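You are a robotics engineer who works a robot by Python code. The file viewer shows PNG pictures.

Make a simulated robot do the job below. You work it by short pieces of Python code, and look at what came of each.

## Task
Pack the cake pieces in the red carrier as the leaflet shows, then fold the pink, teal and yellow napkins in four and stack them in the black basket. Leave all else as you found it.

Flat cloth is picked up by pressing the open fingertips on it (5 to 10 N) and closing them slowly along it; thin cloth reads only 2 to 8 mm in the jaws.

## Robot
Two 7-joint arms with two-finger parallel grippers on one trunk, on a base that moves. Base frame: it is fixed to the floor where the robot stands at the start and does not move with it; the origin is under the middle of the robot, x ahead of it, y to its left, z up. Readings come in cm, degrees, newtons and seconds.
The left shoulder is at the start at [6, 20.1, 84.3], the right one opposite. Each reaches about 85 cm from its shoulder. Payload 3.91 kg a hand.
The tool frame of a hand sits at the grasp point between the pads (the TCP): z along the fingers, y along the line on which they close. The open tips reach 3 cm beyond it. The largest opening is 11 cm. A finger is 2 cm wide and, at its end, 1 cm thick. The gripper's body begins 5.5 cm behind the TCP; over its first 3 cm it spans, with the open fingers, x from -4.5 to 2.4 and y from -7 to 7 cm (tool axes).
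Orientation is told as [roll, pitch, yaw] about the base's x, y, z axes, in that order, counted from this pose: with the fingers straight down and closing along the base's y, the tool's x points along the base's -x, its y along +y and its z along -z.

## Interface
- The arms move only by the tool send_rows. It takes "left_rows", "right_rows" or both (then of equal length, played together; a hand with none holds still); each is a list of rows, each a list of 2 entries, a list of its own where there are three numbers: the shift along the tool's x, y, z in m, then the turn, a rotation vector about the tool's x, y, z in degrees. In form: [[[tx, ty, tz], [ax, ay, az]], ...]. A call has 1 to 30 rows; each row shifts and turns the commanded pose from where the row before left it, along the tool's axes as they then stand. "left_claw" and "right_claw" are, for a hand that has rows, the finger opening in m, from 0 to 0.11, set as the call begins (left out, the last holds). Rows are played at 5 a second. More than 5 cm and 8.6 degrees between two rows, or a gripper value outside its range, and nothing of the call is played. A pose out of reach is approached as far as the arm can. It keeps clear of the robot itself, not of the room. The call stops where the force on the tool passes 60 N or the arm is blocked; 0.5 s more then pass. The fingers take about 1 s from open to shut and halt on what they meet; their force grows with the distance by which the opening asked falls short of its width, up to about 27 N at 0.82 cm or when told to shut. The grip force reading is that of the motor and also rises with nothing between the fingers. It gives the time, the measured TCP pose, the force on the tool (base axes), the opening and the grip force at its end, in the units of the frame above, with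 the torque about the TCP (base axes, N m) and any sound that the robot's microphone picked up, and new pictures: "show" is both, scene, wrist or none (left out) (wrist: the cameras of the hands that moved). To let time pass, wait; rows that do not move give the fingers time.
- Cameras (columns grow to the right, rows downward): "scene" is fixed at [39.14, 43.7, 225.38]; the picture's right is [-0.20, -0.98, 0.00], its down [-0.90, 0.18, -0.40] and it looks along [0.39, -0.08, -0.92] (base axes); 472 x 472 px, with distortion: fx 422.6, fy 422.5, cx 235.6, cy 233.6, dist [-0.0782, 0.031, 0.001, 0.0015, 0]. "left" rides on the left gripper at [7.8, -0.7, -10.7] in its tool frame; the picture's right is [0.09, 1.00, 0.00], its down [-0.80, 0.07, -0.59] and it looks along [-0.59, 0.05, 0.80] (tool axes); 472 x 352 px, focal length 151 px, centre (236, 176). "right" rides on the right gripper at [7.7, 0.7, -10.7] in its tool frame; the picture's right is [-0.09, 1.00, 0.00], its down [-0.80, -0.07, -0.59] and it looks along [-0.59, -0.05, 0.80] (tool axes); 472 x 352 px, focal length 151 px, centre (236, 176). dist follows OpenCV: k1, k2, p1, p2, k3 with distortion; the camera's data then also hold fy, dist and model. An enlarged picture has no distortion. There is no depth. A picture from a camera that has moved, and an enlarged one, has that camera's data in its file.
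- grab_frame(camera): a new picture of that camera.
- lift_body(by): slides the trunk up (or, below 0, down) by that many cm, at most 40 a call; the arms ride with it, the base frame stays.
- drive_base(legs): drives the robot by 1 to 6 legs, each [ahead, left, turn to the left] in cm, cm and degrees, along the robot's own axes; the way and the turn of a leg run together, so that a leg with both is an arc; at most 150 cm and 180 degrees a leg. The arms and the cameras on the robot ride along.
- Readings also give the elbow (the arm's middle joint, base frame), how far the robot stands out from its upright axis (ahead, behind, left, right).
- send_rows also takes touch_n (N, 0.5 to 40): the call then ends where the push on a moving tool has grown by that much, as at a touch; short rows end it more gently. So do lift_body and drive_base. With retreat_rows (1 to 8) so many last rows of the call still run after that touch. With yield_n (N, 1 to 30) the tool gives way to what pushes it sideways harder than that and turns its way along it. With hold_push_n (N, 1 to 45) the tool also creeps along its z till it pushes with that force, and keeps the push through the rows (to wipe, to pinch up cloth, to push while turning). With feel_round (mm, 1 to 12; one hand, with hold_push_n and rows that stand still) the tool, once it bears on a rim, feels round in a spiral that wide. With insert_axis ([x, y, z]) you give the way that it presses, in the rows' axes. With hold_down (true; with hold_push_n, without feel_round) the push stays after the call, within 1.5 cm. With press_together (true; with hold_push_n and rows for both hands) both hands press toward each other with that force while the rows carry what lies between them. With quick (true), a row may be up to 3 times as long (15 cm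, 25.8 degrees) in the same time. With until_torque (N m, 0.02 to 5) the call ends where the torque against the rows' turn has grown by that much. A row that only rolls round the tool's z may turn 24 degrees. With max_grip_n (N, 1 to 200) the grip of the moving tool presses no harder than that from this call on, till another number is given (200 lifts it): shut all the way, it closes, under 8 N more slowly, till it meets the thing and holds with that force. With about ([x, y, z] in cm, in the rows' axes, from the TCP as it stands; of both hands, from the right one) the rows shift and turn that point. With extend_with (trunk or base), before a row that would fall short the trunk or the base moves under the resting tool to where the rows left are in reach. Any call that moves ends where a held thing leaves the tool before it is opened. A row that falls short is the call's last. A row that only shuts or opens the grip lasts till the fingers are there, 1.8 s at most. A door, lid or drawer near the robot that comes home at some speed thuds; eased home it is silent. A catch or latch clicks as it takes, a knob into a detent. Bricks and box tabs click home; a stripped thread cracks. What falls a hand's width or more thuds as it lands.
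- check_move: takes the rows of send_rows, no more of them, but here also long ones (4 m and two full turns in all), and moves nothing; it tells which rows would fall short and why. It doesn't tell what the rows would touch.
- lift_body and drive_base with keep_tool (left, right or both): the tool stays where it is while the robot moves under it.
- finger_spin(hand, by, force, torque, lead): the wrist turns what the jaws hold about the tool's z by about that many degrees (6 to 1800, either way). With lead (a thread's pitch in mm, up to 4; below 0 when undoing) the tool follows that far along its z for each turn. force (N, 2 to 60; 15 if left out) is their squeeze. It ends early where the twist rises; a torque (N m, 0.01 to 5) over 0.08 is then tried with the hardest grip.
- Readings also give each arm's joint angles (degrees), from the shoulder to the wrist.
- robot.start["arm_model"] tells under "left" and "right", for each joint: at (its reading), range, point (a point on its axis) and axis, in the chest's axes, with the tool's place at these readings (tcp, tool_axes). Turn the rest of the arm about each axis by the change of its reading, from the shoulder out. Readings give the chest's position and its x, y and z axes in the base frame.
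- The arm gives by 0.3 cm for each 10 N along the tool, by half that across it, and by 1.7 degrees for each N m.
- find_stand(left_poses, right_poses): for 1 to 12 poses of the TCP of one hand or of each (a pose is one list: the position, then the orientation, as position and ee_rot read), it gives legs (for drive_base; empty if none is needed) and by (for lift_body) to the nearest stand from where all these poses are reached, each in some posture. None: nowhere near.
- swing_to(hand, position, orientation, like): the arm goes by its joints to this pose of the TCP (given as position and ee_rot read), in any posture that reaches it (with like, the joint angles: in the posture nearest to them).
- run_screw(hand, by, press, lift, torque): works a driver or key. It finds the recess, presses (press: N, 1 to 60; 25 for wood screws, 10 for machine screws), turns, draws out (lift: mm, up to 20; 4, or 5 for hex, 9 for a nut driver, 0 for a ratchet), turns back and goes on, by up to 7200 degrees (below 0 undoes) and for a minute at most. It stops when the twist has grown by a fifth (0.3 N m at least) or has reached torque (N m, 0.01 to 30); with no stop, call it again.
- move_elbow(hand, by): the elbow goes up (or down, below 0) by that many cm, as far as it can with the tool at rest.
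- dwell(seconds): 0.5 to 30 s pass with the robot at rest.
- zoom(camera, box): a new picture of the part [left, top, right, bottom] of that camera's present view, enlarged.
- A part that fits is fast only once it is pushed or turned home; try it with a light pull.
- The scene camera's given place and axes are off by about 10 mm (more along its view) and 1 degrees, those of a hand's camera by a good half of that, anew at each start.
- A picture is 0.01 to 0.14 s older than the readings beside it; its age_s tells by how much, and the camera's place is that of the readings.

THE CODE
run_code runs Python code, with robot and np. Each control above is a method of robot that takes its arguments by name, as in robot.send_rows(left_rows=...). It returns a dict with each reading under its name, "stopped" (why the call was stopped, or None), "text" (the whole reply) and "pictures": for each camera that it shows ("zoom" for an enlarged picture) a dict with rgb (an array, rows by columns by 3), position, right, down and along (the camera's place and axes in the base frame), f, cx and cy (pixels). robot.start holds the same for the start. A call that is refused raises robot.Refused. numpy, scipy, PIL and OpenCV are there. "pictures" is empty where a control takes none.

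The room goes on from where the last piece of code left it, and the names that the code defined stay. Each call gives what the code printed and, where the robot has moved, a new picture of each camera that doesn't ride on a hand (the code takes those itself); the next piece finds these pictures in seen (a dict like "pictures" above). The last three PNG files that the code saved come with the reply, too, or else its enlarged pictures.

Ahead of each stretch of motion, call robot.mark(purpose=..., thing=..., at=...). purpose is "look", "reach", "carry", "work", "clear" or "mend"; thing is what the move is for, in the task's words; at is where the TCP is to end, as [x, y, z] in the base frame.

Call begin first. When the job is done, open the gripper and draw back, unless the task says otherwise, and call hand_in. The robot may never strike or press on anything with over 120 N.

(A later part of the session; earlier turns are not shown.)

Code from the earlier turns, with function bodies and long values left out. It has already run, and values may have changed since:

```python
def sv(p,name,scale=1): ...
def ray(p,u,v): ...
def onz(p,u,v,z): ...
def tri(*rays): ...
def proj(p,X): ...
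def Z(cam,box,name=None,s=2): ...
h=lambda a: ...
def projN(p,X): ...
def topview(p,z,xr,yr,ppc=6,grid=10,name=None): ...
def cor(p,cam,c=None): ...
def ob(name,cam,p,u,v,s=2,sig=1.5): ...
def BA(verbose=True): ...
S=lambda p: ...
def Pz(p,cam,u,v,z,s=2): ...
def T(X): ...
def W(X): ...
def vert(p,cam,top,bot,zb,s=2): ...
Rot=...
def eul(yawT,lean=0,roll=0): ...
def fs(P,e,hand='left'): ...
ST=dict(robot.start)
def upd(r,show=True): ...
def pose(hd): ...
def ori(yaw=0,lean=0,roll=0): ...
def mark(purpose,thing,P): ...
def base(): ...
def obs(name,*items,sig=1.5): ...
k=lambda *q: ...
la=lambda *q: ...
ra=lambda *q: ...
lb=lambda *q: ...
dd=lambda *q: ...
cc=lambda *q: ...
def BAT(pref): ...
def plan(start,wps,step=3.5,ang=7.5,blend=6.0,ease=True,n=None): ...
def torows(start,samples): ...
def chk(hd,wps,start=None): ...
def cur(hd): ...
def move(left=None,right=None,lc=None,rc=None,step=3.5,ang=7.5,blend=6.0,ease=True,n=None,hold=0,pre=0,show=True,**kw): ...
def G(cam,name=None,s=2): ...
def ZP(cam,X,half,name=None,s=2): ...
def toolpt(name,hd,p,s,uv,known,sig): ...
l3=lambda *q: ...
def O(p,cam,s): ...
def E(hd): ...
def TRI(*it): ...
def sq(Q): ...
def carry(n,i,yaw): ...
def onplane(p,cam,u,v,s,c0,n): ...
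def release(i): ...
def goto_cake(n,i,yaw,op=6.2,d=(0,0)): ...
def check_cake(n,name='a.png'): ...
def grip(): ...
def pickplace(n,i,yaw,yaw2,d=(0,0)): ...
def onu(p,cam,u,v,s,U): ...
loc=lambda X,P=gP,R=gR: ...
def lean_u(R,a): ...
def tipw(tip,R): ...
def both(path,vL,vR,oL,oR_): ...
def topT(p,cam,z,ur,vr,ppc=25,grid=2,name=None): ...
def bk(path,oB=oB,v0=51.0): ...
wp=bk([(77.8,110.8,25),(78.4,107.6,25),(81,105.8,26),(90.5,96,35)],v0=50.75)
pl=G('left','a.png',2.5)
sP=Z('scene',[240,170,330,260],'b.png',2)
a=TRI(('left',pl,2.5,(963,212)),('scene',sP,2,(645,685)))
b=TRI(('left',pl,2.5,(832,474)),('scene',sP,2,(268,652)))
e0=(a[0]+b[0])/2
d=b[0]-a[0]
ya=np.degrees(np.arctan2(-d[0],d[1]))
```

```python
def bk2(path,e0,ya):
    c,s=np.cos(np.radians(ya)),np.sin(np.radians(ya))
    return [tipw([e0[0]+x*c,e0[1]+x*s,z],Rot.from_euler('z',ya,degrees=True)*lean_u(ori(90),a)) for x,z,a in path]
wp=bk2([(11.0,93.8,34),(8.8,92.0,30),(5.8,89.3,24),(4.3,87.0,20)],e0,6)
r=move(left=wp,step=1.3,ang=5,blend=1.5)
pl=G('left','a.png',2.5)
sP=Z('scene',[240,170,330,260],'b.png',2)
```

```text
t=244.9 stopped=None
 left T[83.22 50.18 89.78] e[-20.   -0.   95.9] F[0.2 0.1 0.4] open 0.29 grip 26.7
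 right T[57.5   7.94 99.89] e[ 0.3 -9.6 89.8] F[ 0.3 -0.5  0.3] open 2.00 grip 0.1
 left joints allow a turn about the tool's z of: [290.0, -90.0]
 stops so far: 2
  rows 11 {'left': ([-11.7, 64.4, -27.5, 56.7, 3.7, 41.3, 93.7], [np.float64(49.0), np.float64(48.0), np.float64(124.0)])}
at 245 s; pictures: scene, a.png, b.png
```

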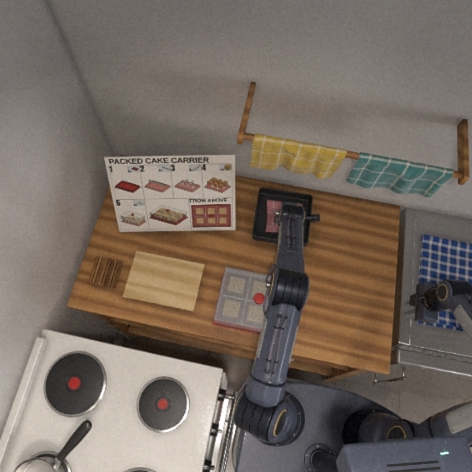

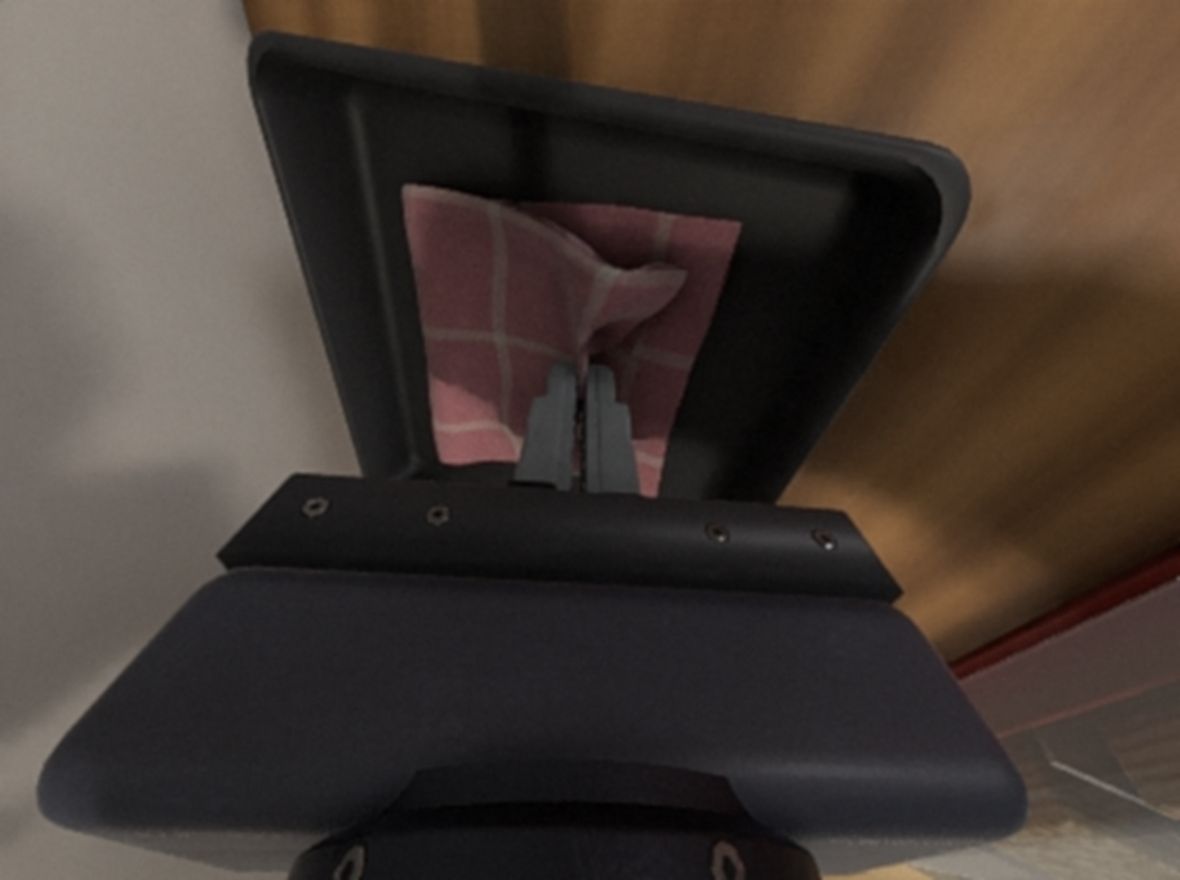

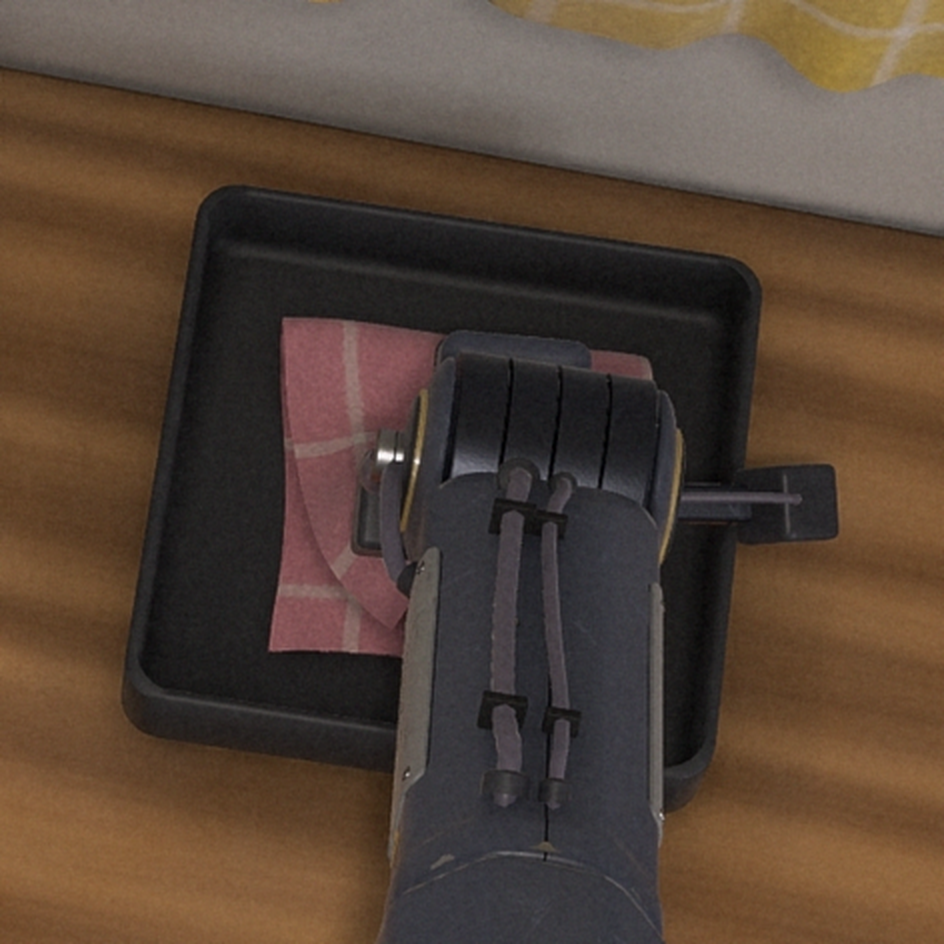

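```python
P,R=cur('left')
mark('clear','pink napkin',[76,50,102])
r=move(left=[(P+[-1.0,-.1,3.5],R),(P+[-7,-.7,12],R)],lc=4,pre=3,step=2.5,blend=2)
pl=G('left','a.png',2.5)
sP=Z('scene',[240,170,330,260],'b.png',2)
```

```text
t=248.6 stopped=None
 left T[ 76.2   49.38 101.81] e[-19.9   0.   95.9] F[0.6 0.1 0.3] open 3.98 grip 0.0
 right T[57.51  7.93 99.88] e[ 0.3 -9.6 89.8] F[ 0.4 -0.6  0.3] open 2.00 grip 0.0
 left joints allow a turn about the tool's z of: [300.0, -110.0]
 stops so far: 2
  rows 11 {'left': ([-23.7, 44.8, -32.4, 74.3, 0.1, 45.7, 95.9], [np.float64(41.0), np.float64(48.0), np.float64(134.0)])}
at 249 s; pictures: scene, a.png, b.png
```

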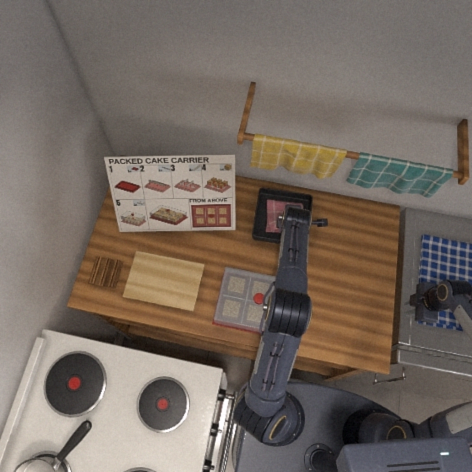

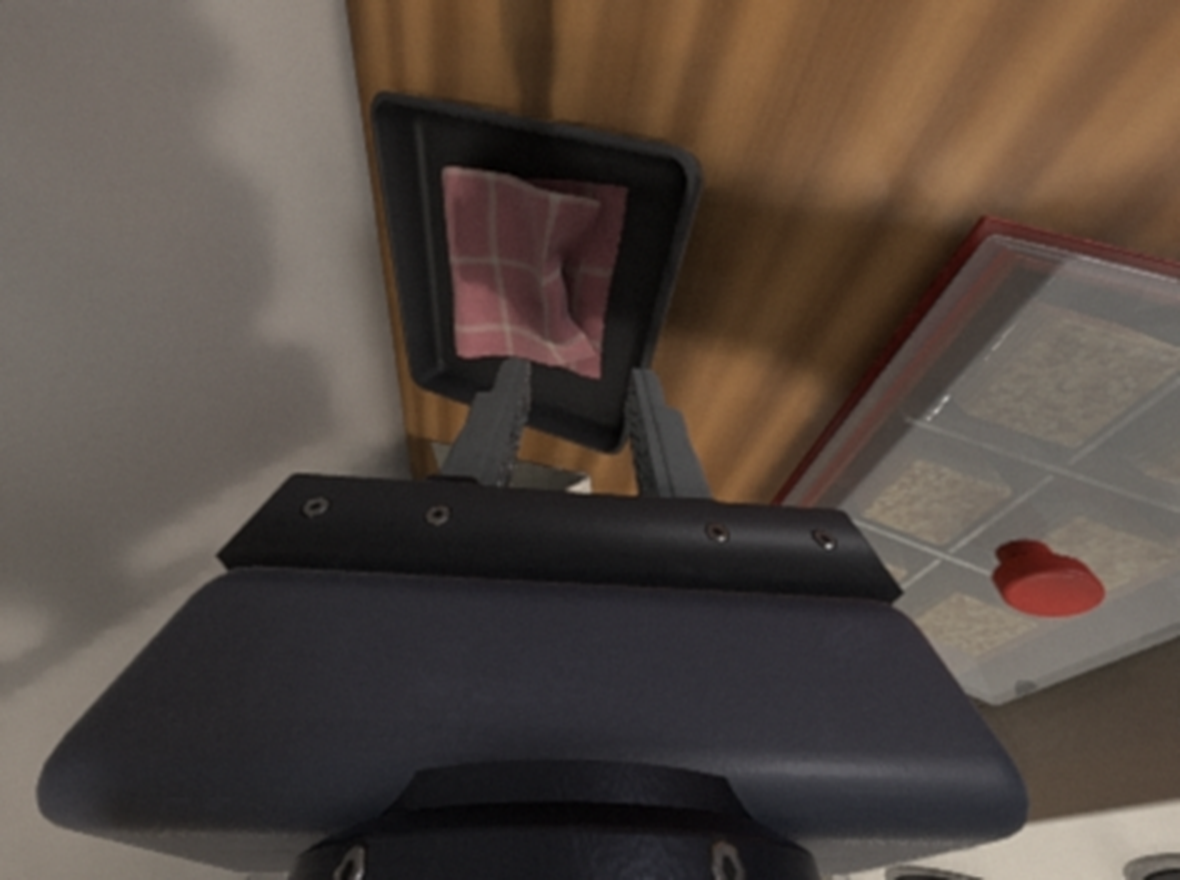

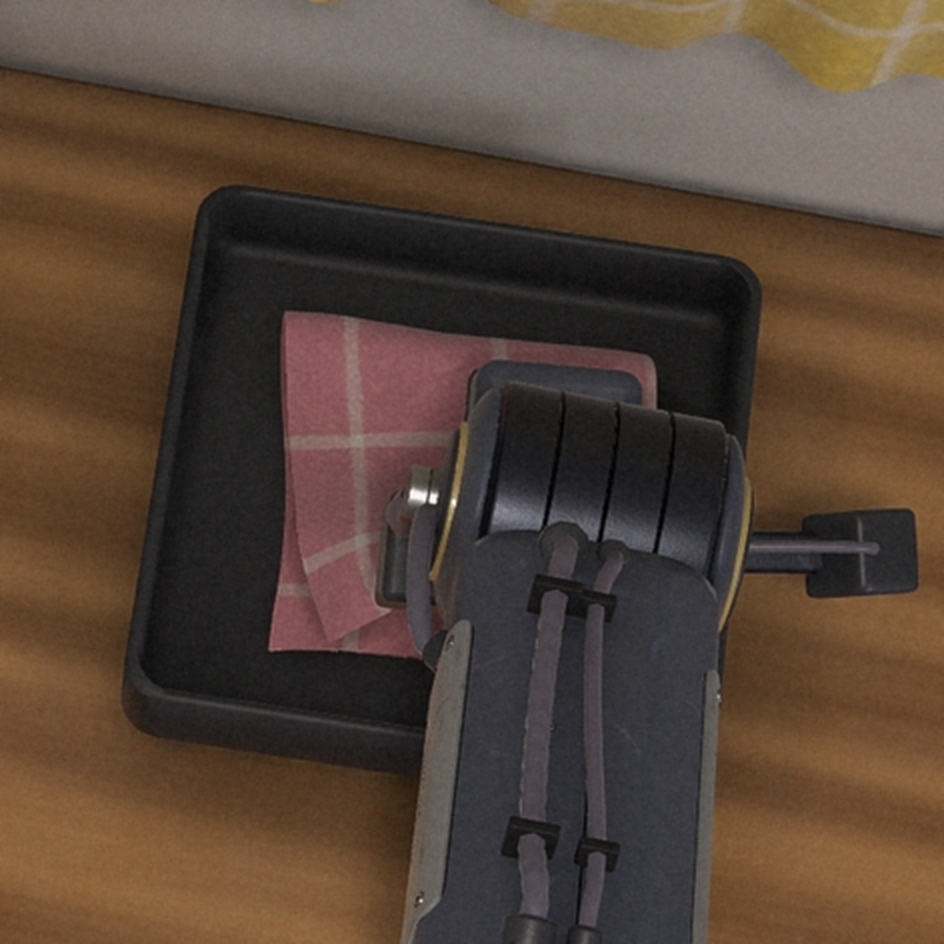

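```python
pz=Z('left',[165,58,275,160],'a.png',2.5)
topT(pz,'left',85.9,(76,96),(40,60),50,2,'b.png')
```

```text
at 249 s; pictures: a.png, b.png
```

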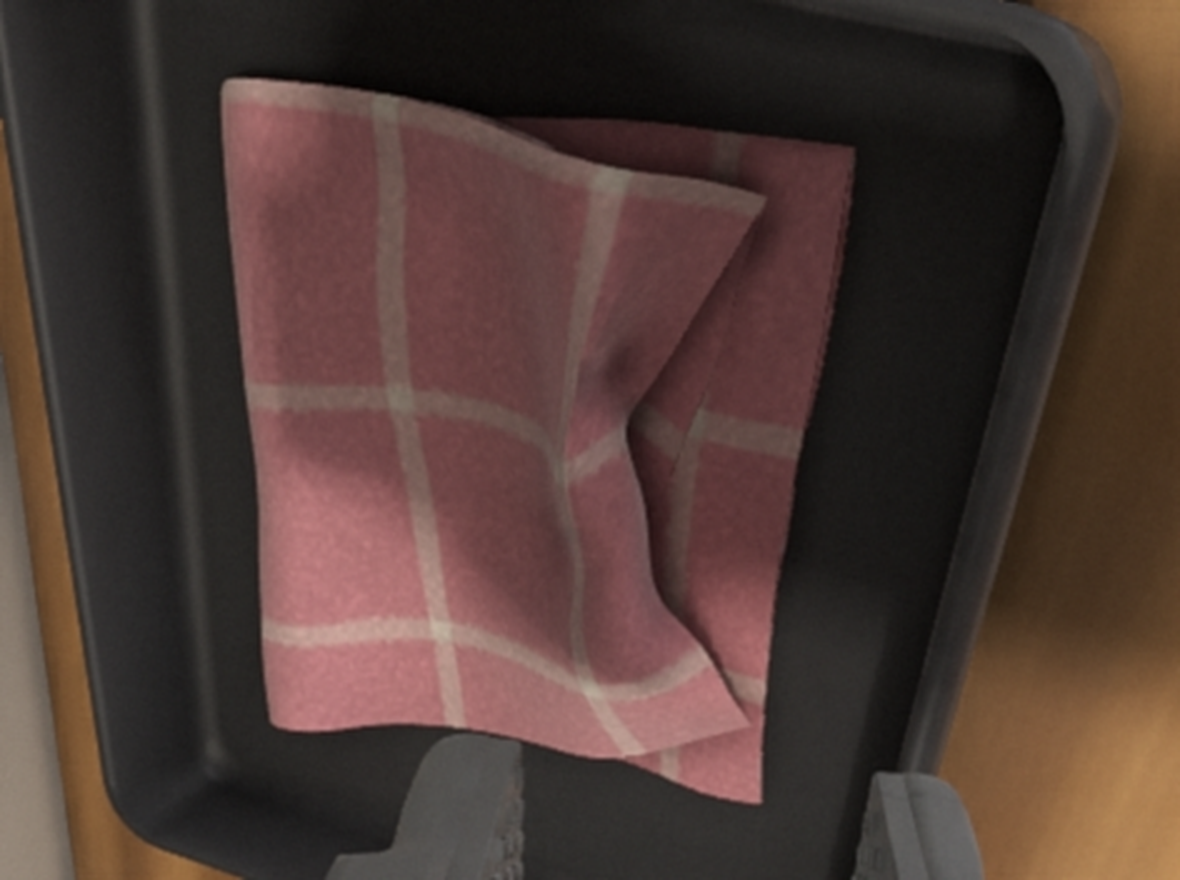

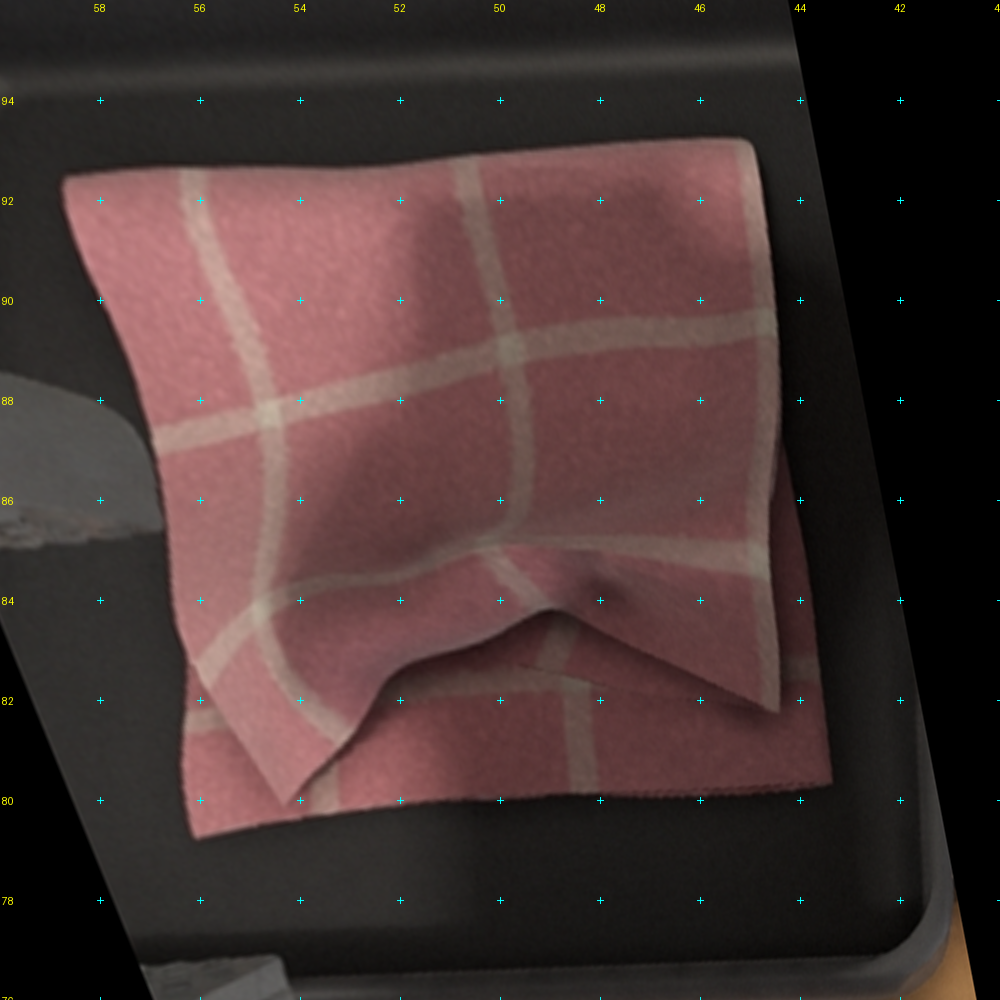

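```python
mark('work','pink napkin',[80.5,50.5,89.3])
o=Rot.from_euler('z',6,degrees=True)*lean_u(ori(90),15)
wp=[tipw([85.6,51,91],o),tipw([85.5,51,87.6],o),tipw([84.6,50.9,86.45],o),tipw([81.6,50.6,86.35],o),tipw([80.5,50.5,89],o),tipw([77,50,97],o)]
r=move(left=wp[:1],lc=0,step=3,show=False)
r=move(left=wp[1:5],step=0.9,blend=0.7,ease=False,show=False)
r=move(left=wp[5:],step=3)
pz=ZP('left',[[78,43,86],[94,43,86],[78,58,86],[94,58,86]],40,'a.png',2.5)
topT(pz,'left',85.9,(76,96),(40,60),50,2,'b.png')
```

```text
t=254.8 stopped=None
 left T[76.21 49.9  99.88] e[-15.    0.1  96. ] F[ 0.3 -0.3  0.1] open 0.00 grip 21.2
 right T[57.51  7.94 99.89] e[ 0.3 -9.6 89.8] F[ 0.4 -0.4  0.2] open 2.00 grip 0.0
 left joints allow a turn about the tool's z of: [300.0, -100.0]
 stops so far: 2
  rows 5 {'left': ([-20.8, 47.9, -31.4, 70.3, 1.8, 50.8, 94.3], [np.float64(42.0), np.float64(48.0), np.float64(133.0)])}
at 255 s; pictures: scene, a.png, b.png
```

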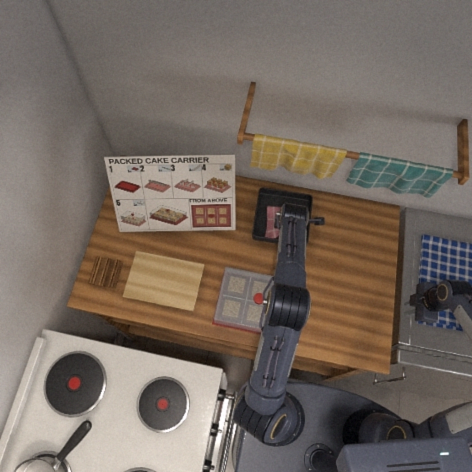

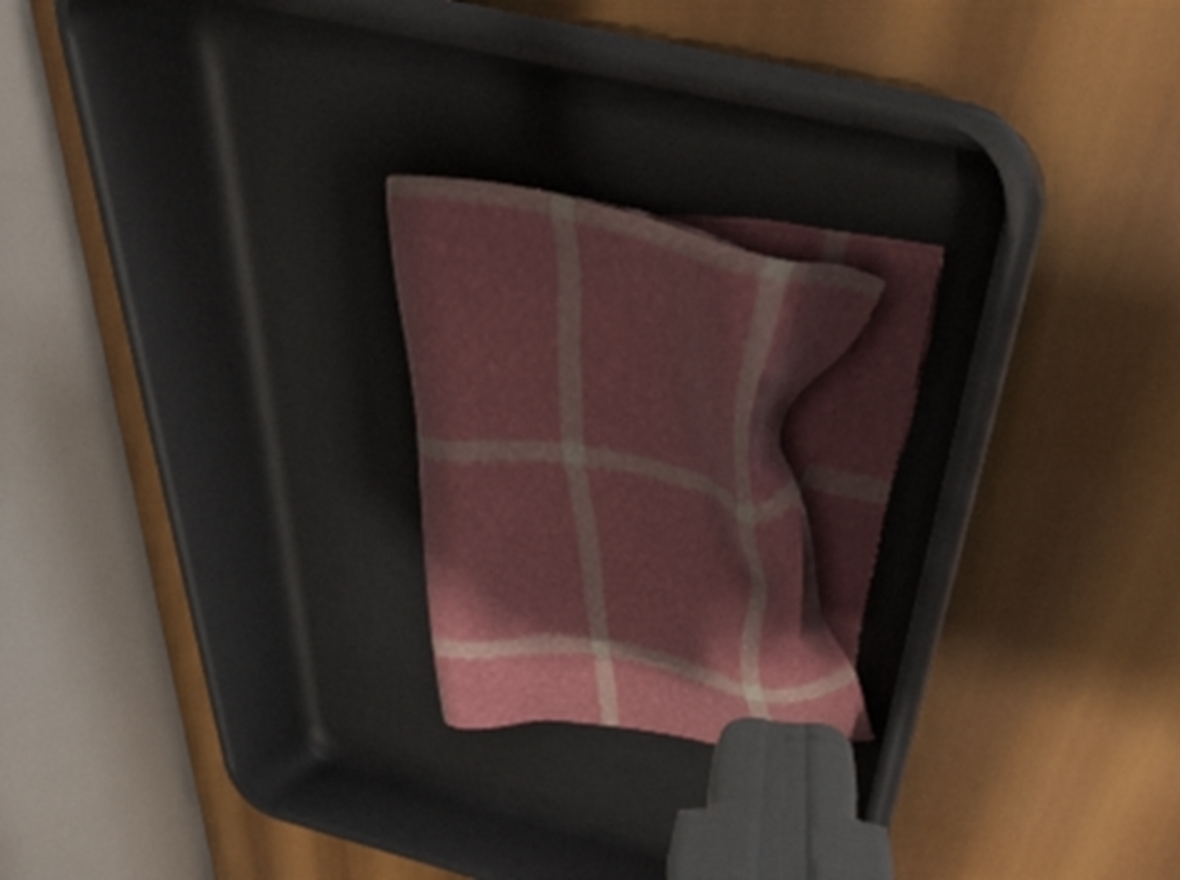

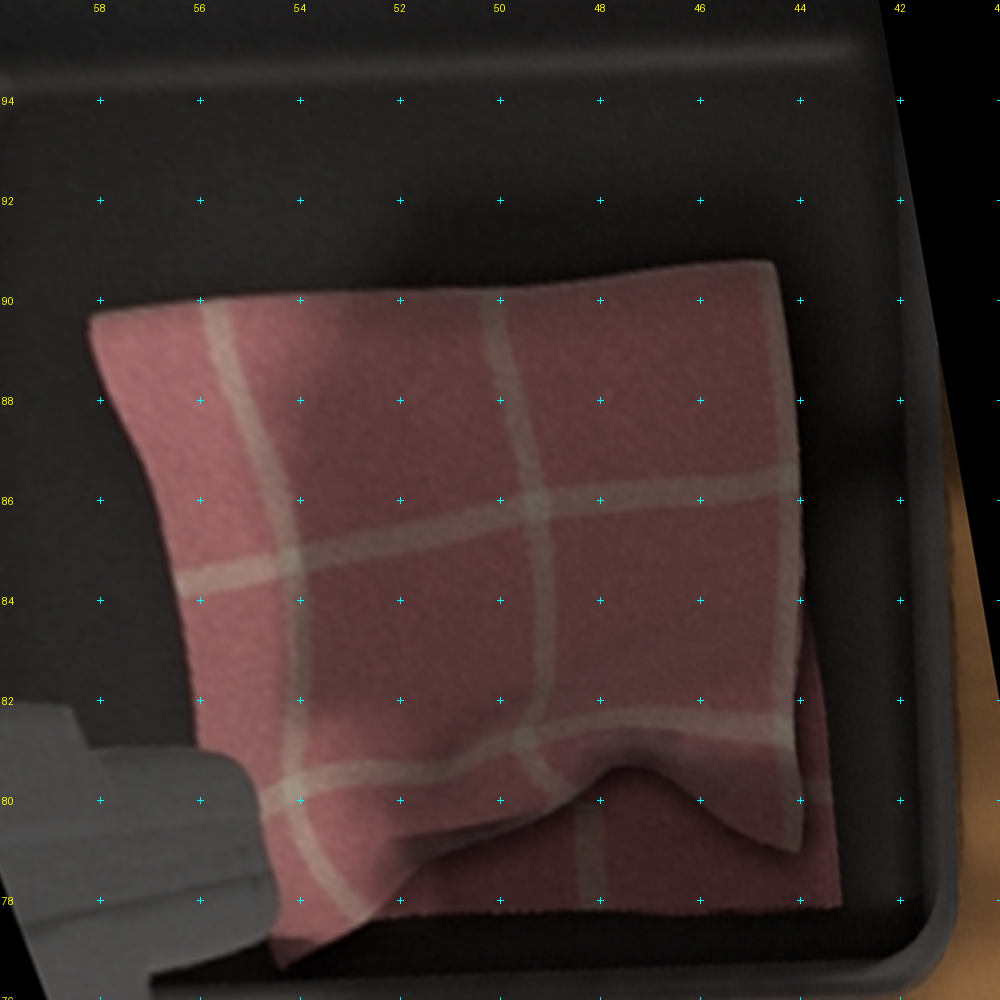

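```python
mark('mend','pink napkin',[80.6,50.3,89])
o=Rot.from_euler('z',8,degrees=True)*lean_u(ori(90),3)
r=move(left=[tipw([80.5,50.3,91],o),tipw([80.5,50.3,86.1],o)],lc=3.0,step=2,blend=2)
Z('left',[176,90,296,180],'a.png',2)
r=move(left=[],n=4,lc=0,max_grip_n=5)
o2=Rot.from_euler('z',8,degrees=True)*lean_u(ori(90),5)
r=move(left=[tipw([81.0,50.4,88.5],o),tipw([82.4,50.6,91],o2)],step=1.3,blend=1)
pz=ZP('left',[[78,43,86],[94,43,86],[78,58,86],[94,58,86]],40,'b.png',2.5)
sP=Z('scene',[240,170,330,260],'c.png',2)
```

```text
t=256.8 stopped=None
 left T[80.34 50.29 89.08] e[-3.1 -0.2 98. ] F[ 0.6 -0.2  0.1] open 3.01 grip 0.0
 right T[57.5   7.94 99.89] e[ 0.3 -9.6 89.8] F[ 0.2 -0.2  0.1] open 2.00 grip 0.1
 left joints allow a turn about the tool's z of: [280.0, -90.0]
 stops so far: 2
  rows 9 {'left': ([-9.0, 69.3, -27.9, 44.3, 5.8, 65.2, 94.6], [np.float64(50.0), np.float64(48.0), np.float64(121.0)])}
t=259.9 stopped=None
 left T[80.39 50.3  89.09] e[-3.1  0.  98. ] F[0.4 0.1 0.4] open 0.94 grip 11.6
 right T[57.5   7.94 99.89] e[ 0.3 -9.6 89.8] F[ 0.4 -0.4  0.1] open 2.00 grip 0.1
 left_mean force: [0.53, -0.15, 0.27]
 right_mean force: [0.14, -0.38, 0.05]
 left joints allow a turn about the tool's z of: [280.0, -90.0]
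 stops so far: 2
  rows 4 {'left': ([-8.8, 69.3, -27.7, 44.0, 5.9, 65.4, 94.6], [np.float64(50.0), np.float64(48.0), np.float64(121.0)])}
t=261.9 stopped=None
 left T[82.17 50.5  94.  ] e[-5.  -0.2 98. ] F[ 0.2 -0.1  0. ] open 0.94 grip 11.9
 right T[57.5   7.94 99.89] e[ 0.3 -9.6 89.8] F[ 0.3 -0.2  0.1] open 2.00 grip 0.0
 left joints allow a turn about the tool's z of: [280.0, -80.0]
 stops so far: 2
  rows 7 {'left': ([-8.9, 68.3, -28.1, 36.8, 5.4, 71.8, 95.0], [np.float64(50.0), np.float64(49.0), np.float64(122.0)])}
at 262 s; pictures: scene, a.png, b.png, c.png
```

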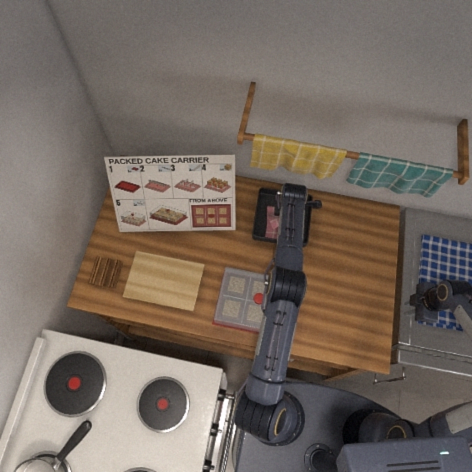

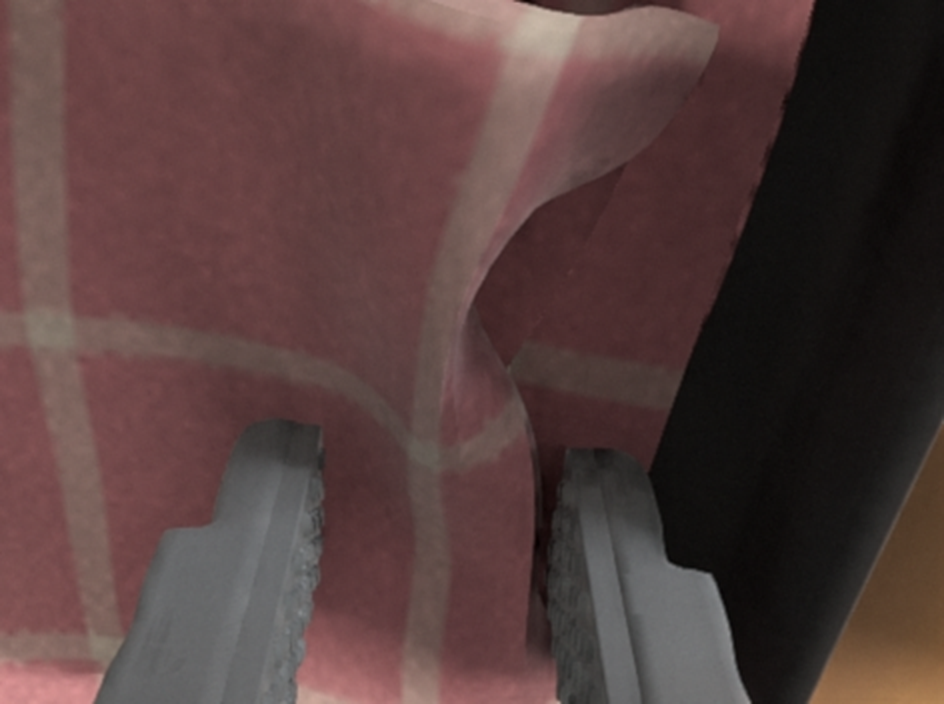

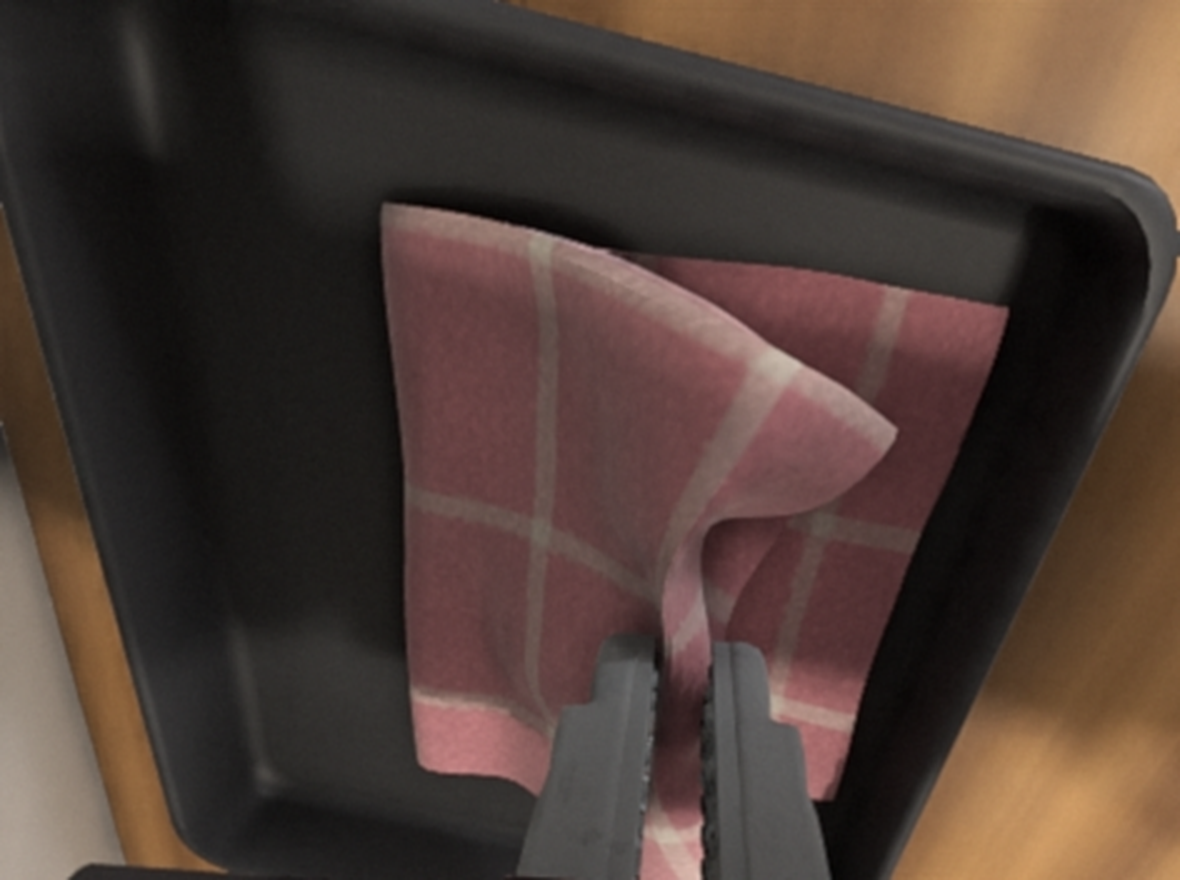

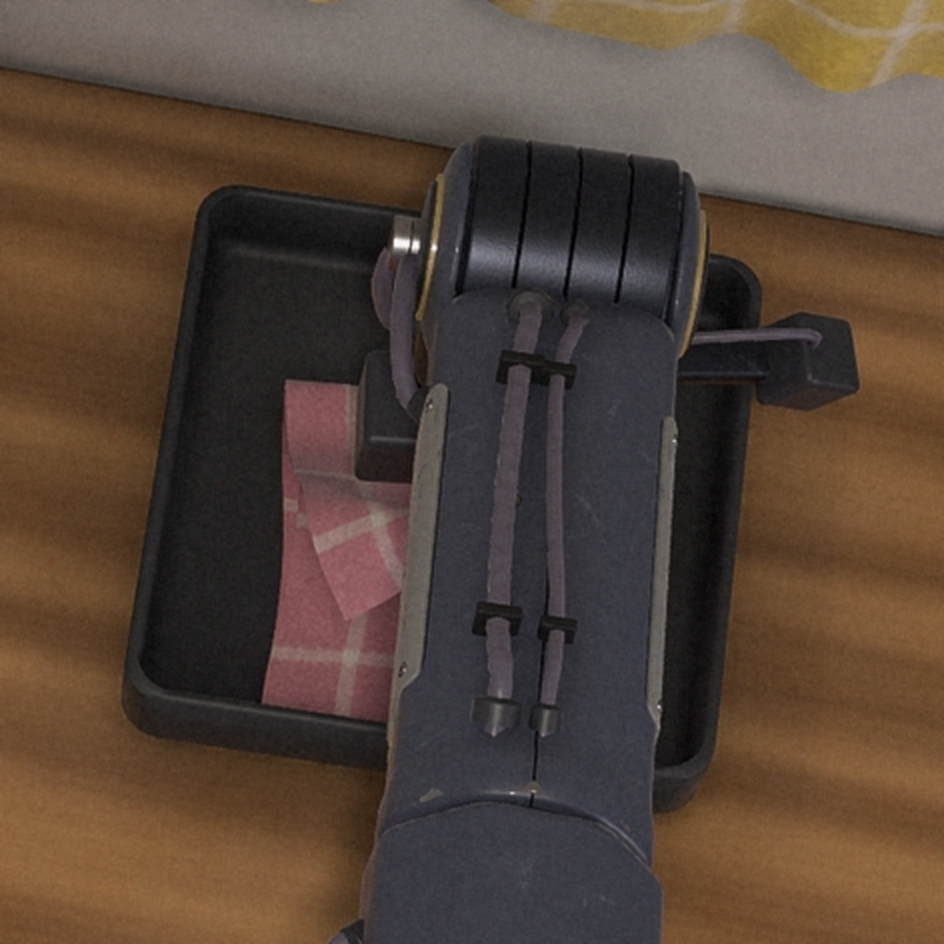

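```python
pl=G('left','l.png',2)
ps=ZP('scene',[[84,51,88]],45,'s.png',2)
pr=ZP('right',[[83,51,89]],45,'r.png',2)
print(E('left'),E('right'),ST['left_opening'],ST['trunk travel left (down, up)'])
```

```text
(array([82.17, 50.5 , 94.  ]), array([-5. , -0.2, 98. ])) (array([57.5 ,  7.94, 99.89]), array([ 0.3, -9.6, 89.8])) 0.94 [-52.7, 6.3]
at 262 s; pictures: l.png, s.png, r.png
```

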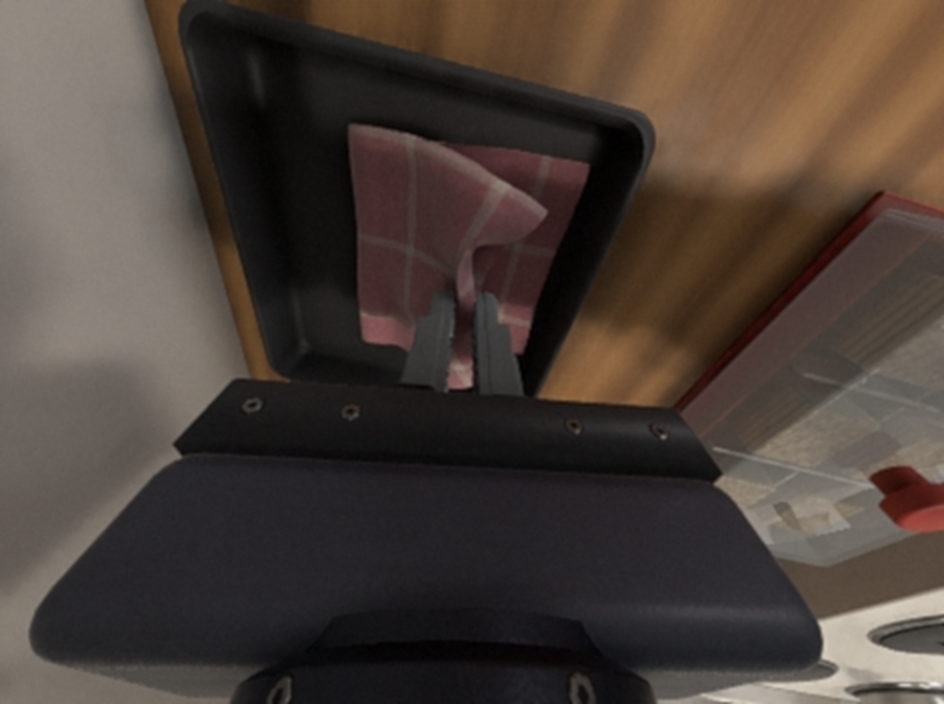

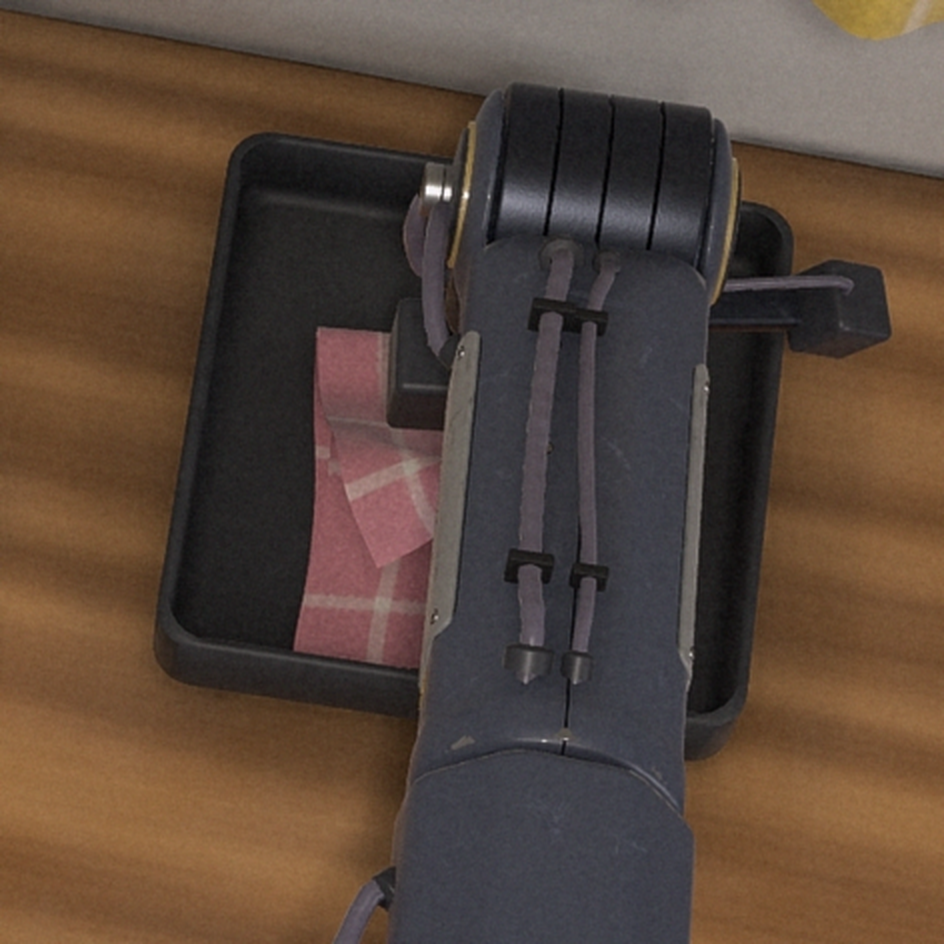

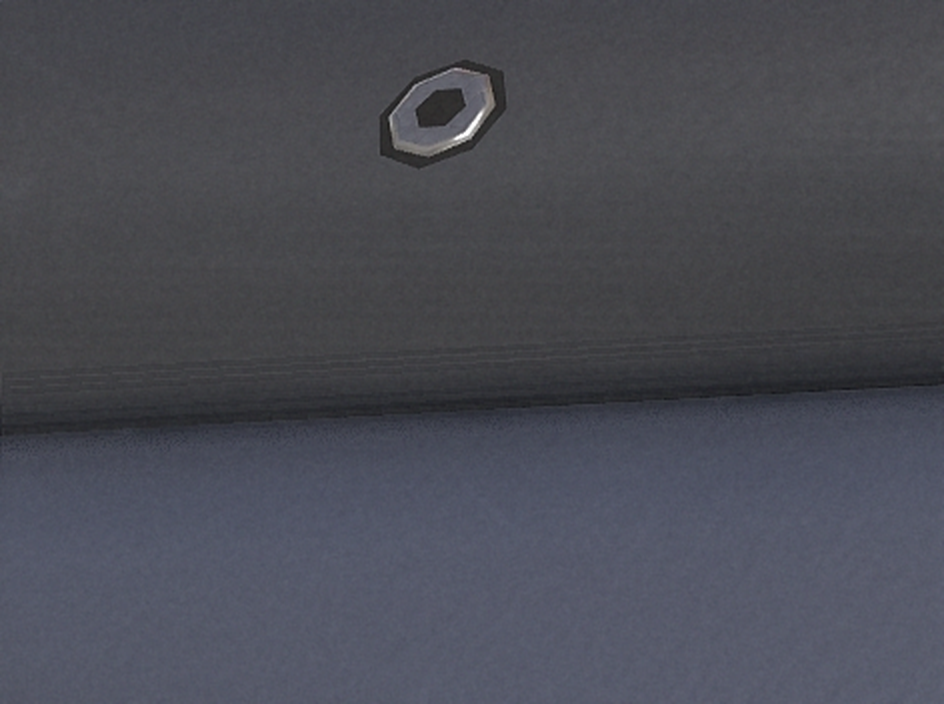

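```python
pz=Z('left',[150,45,320,205],'l.png',2)
pz2=Z('left',[200,105,280,200],'l2.png',2)
```

```text
at 262 s; pictures: l.png, l2.png
```

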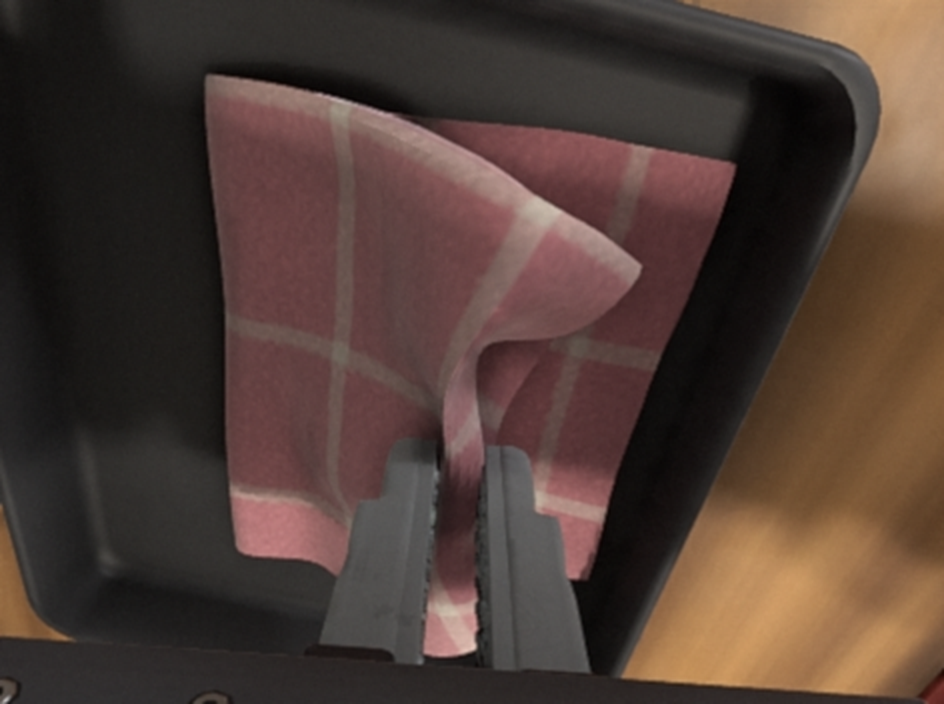

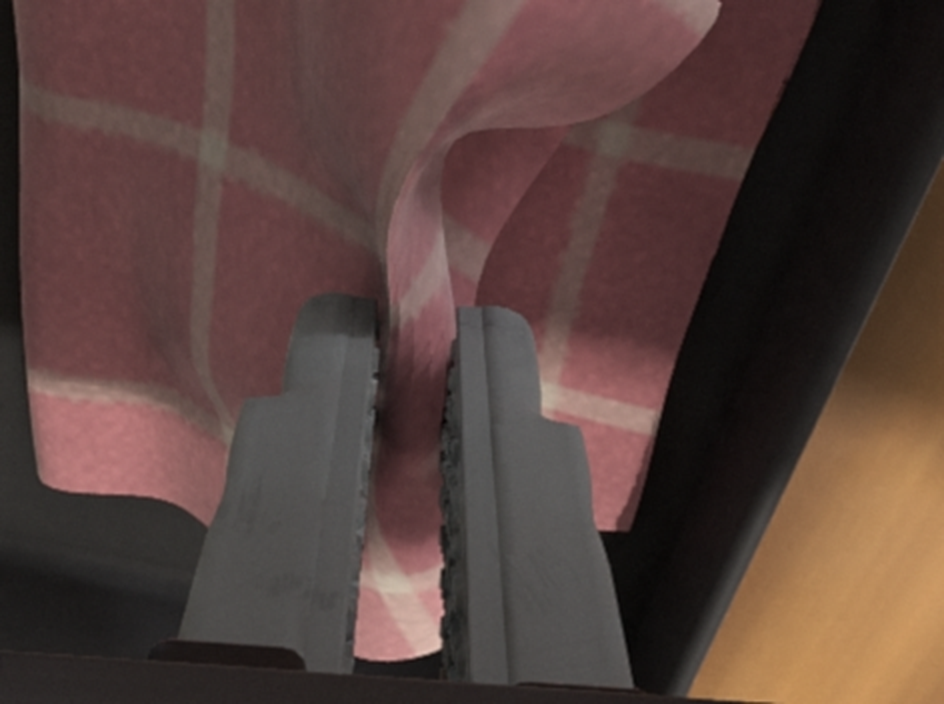

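```python
P,R=cur('left')
mark('clear','pink napkin',P+[-1.5,0,3.5])
r=move(left=[(P+[-1.5,0,3.5],R)],lc=6,pre=5,step=1.5)
pl=Z('left',[150,45,320,205],'l.png',2)
ps=ZP('scene',[[84,51,88]],45,'s.png',2)
```

```text
t=265.4 stopped=None
 left T[80.71 50.56 97.51] e[-4.8  0.2 98. ] F[ 0.4 -0.   0.2] open 5.96 grip 0.1
 right T[57.51  7.94 99.89] e[ 0.3 -9.6 89.8] F[ 0.3 -0.3  0.1] open 2.00 grip 0.1
 left joints allow a turn about the tool's z of: [280.0, -80.0]
 stops so far: 2
  rows 10 {'left': ([-11.2, 62.8, -28.5, 41.8, 5.0, 72.7, 94.7], [np.float64(48.0), np.float64(49.0), np.float64(125.0)])}
at 265 s; pictures: scene, l.png, s.png
```

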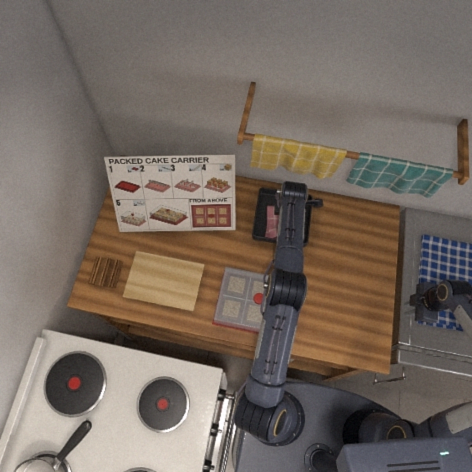

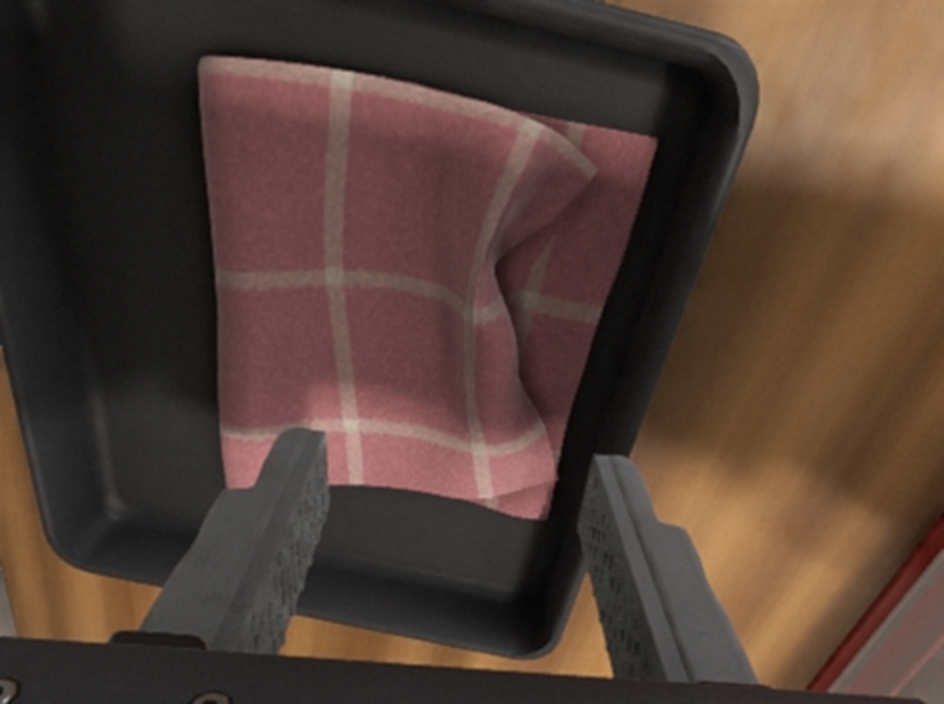

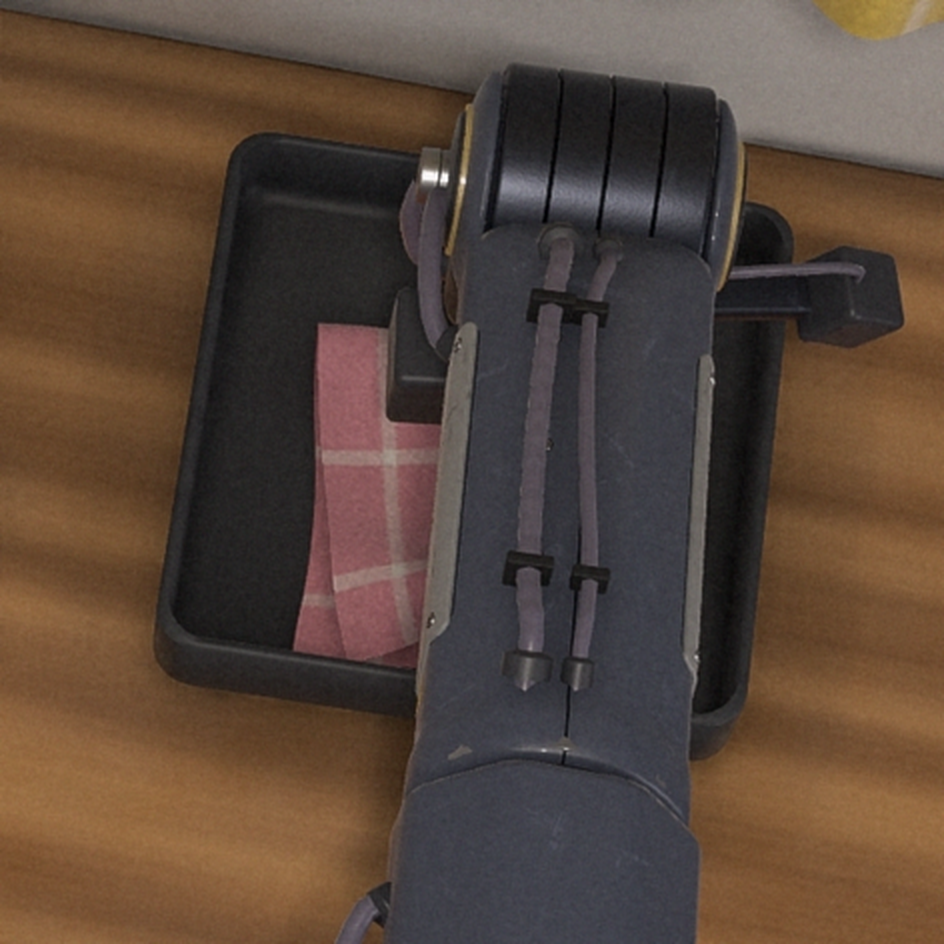

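```python
im=topT(pl,'left',86.3,(74,94),(40,61),ppc=40,grid=1,name='t.png')
# near-left corner of top flap
try:
    print('corner L top',TRI(('left',pl,2,(556,480)),('scene',ps,2,(346,663))))
    print('stripe cross L',TRI(('left',pl,2,(478,449)),('scene',ps,2,(412,568))))
    print('stripe cross L2',TRI(('left',pl,2,(352,426)),('scene',ps,2,(390,458))))
    print('fold corner',TRI(('left',pl,2,(226,486)),('scene',ps,2,(318,324))))
except Exception as e: print(e)
pz2=Z('left',[220,60,280,170],'l2.png',2)
```

```text
corner L top (array([77.19, 54.34, 85.78]), array([0.04, 0.04]))
stripe cross L (array([80.36, 52.83, 87.81]), array([0.1, 0.1]))
stripe cross L2 (array([85.06, 54.16, 85.96]), array([0., 0.]))
fold corner (array([89.33, 57.51, 86.77]), array([0.03, 0.03]))
at 265 s; pictures: t.png, l2.png
```

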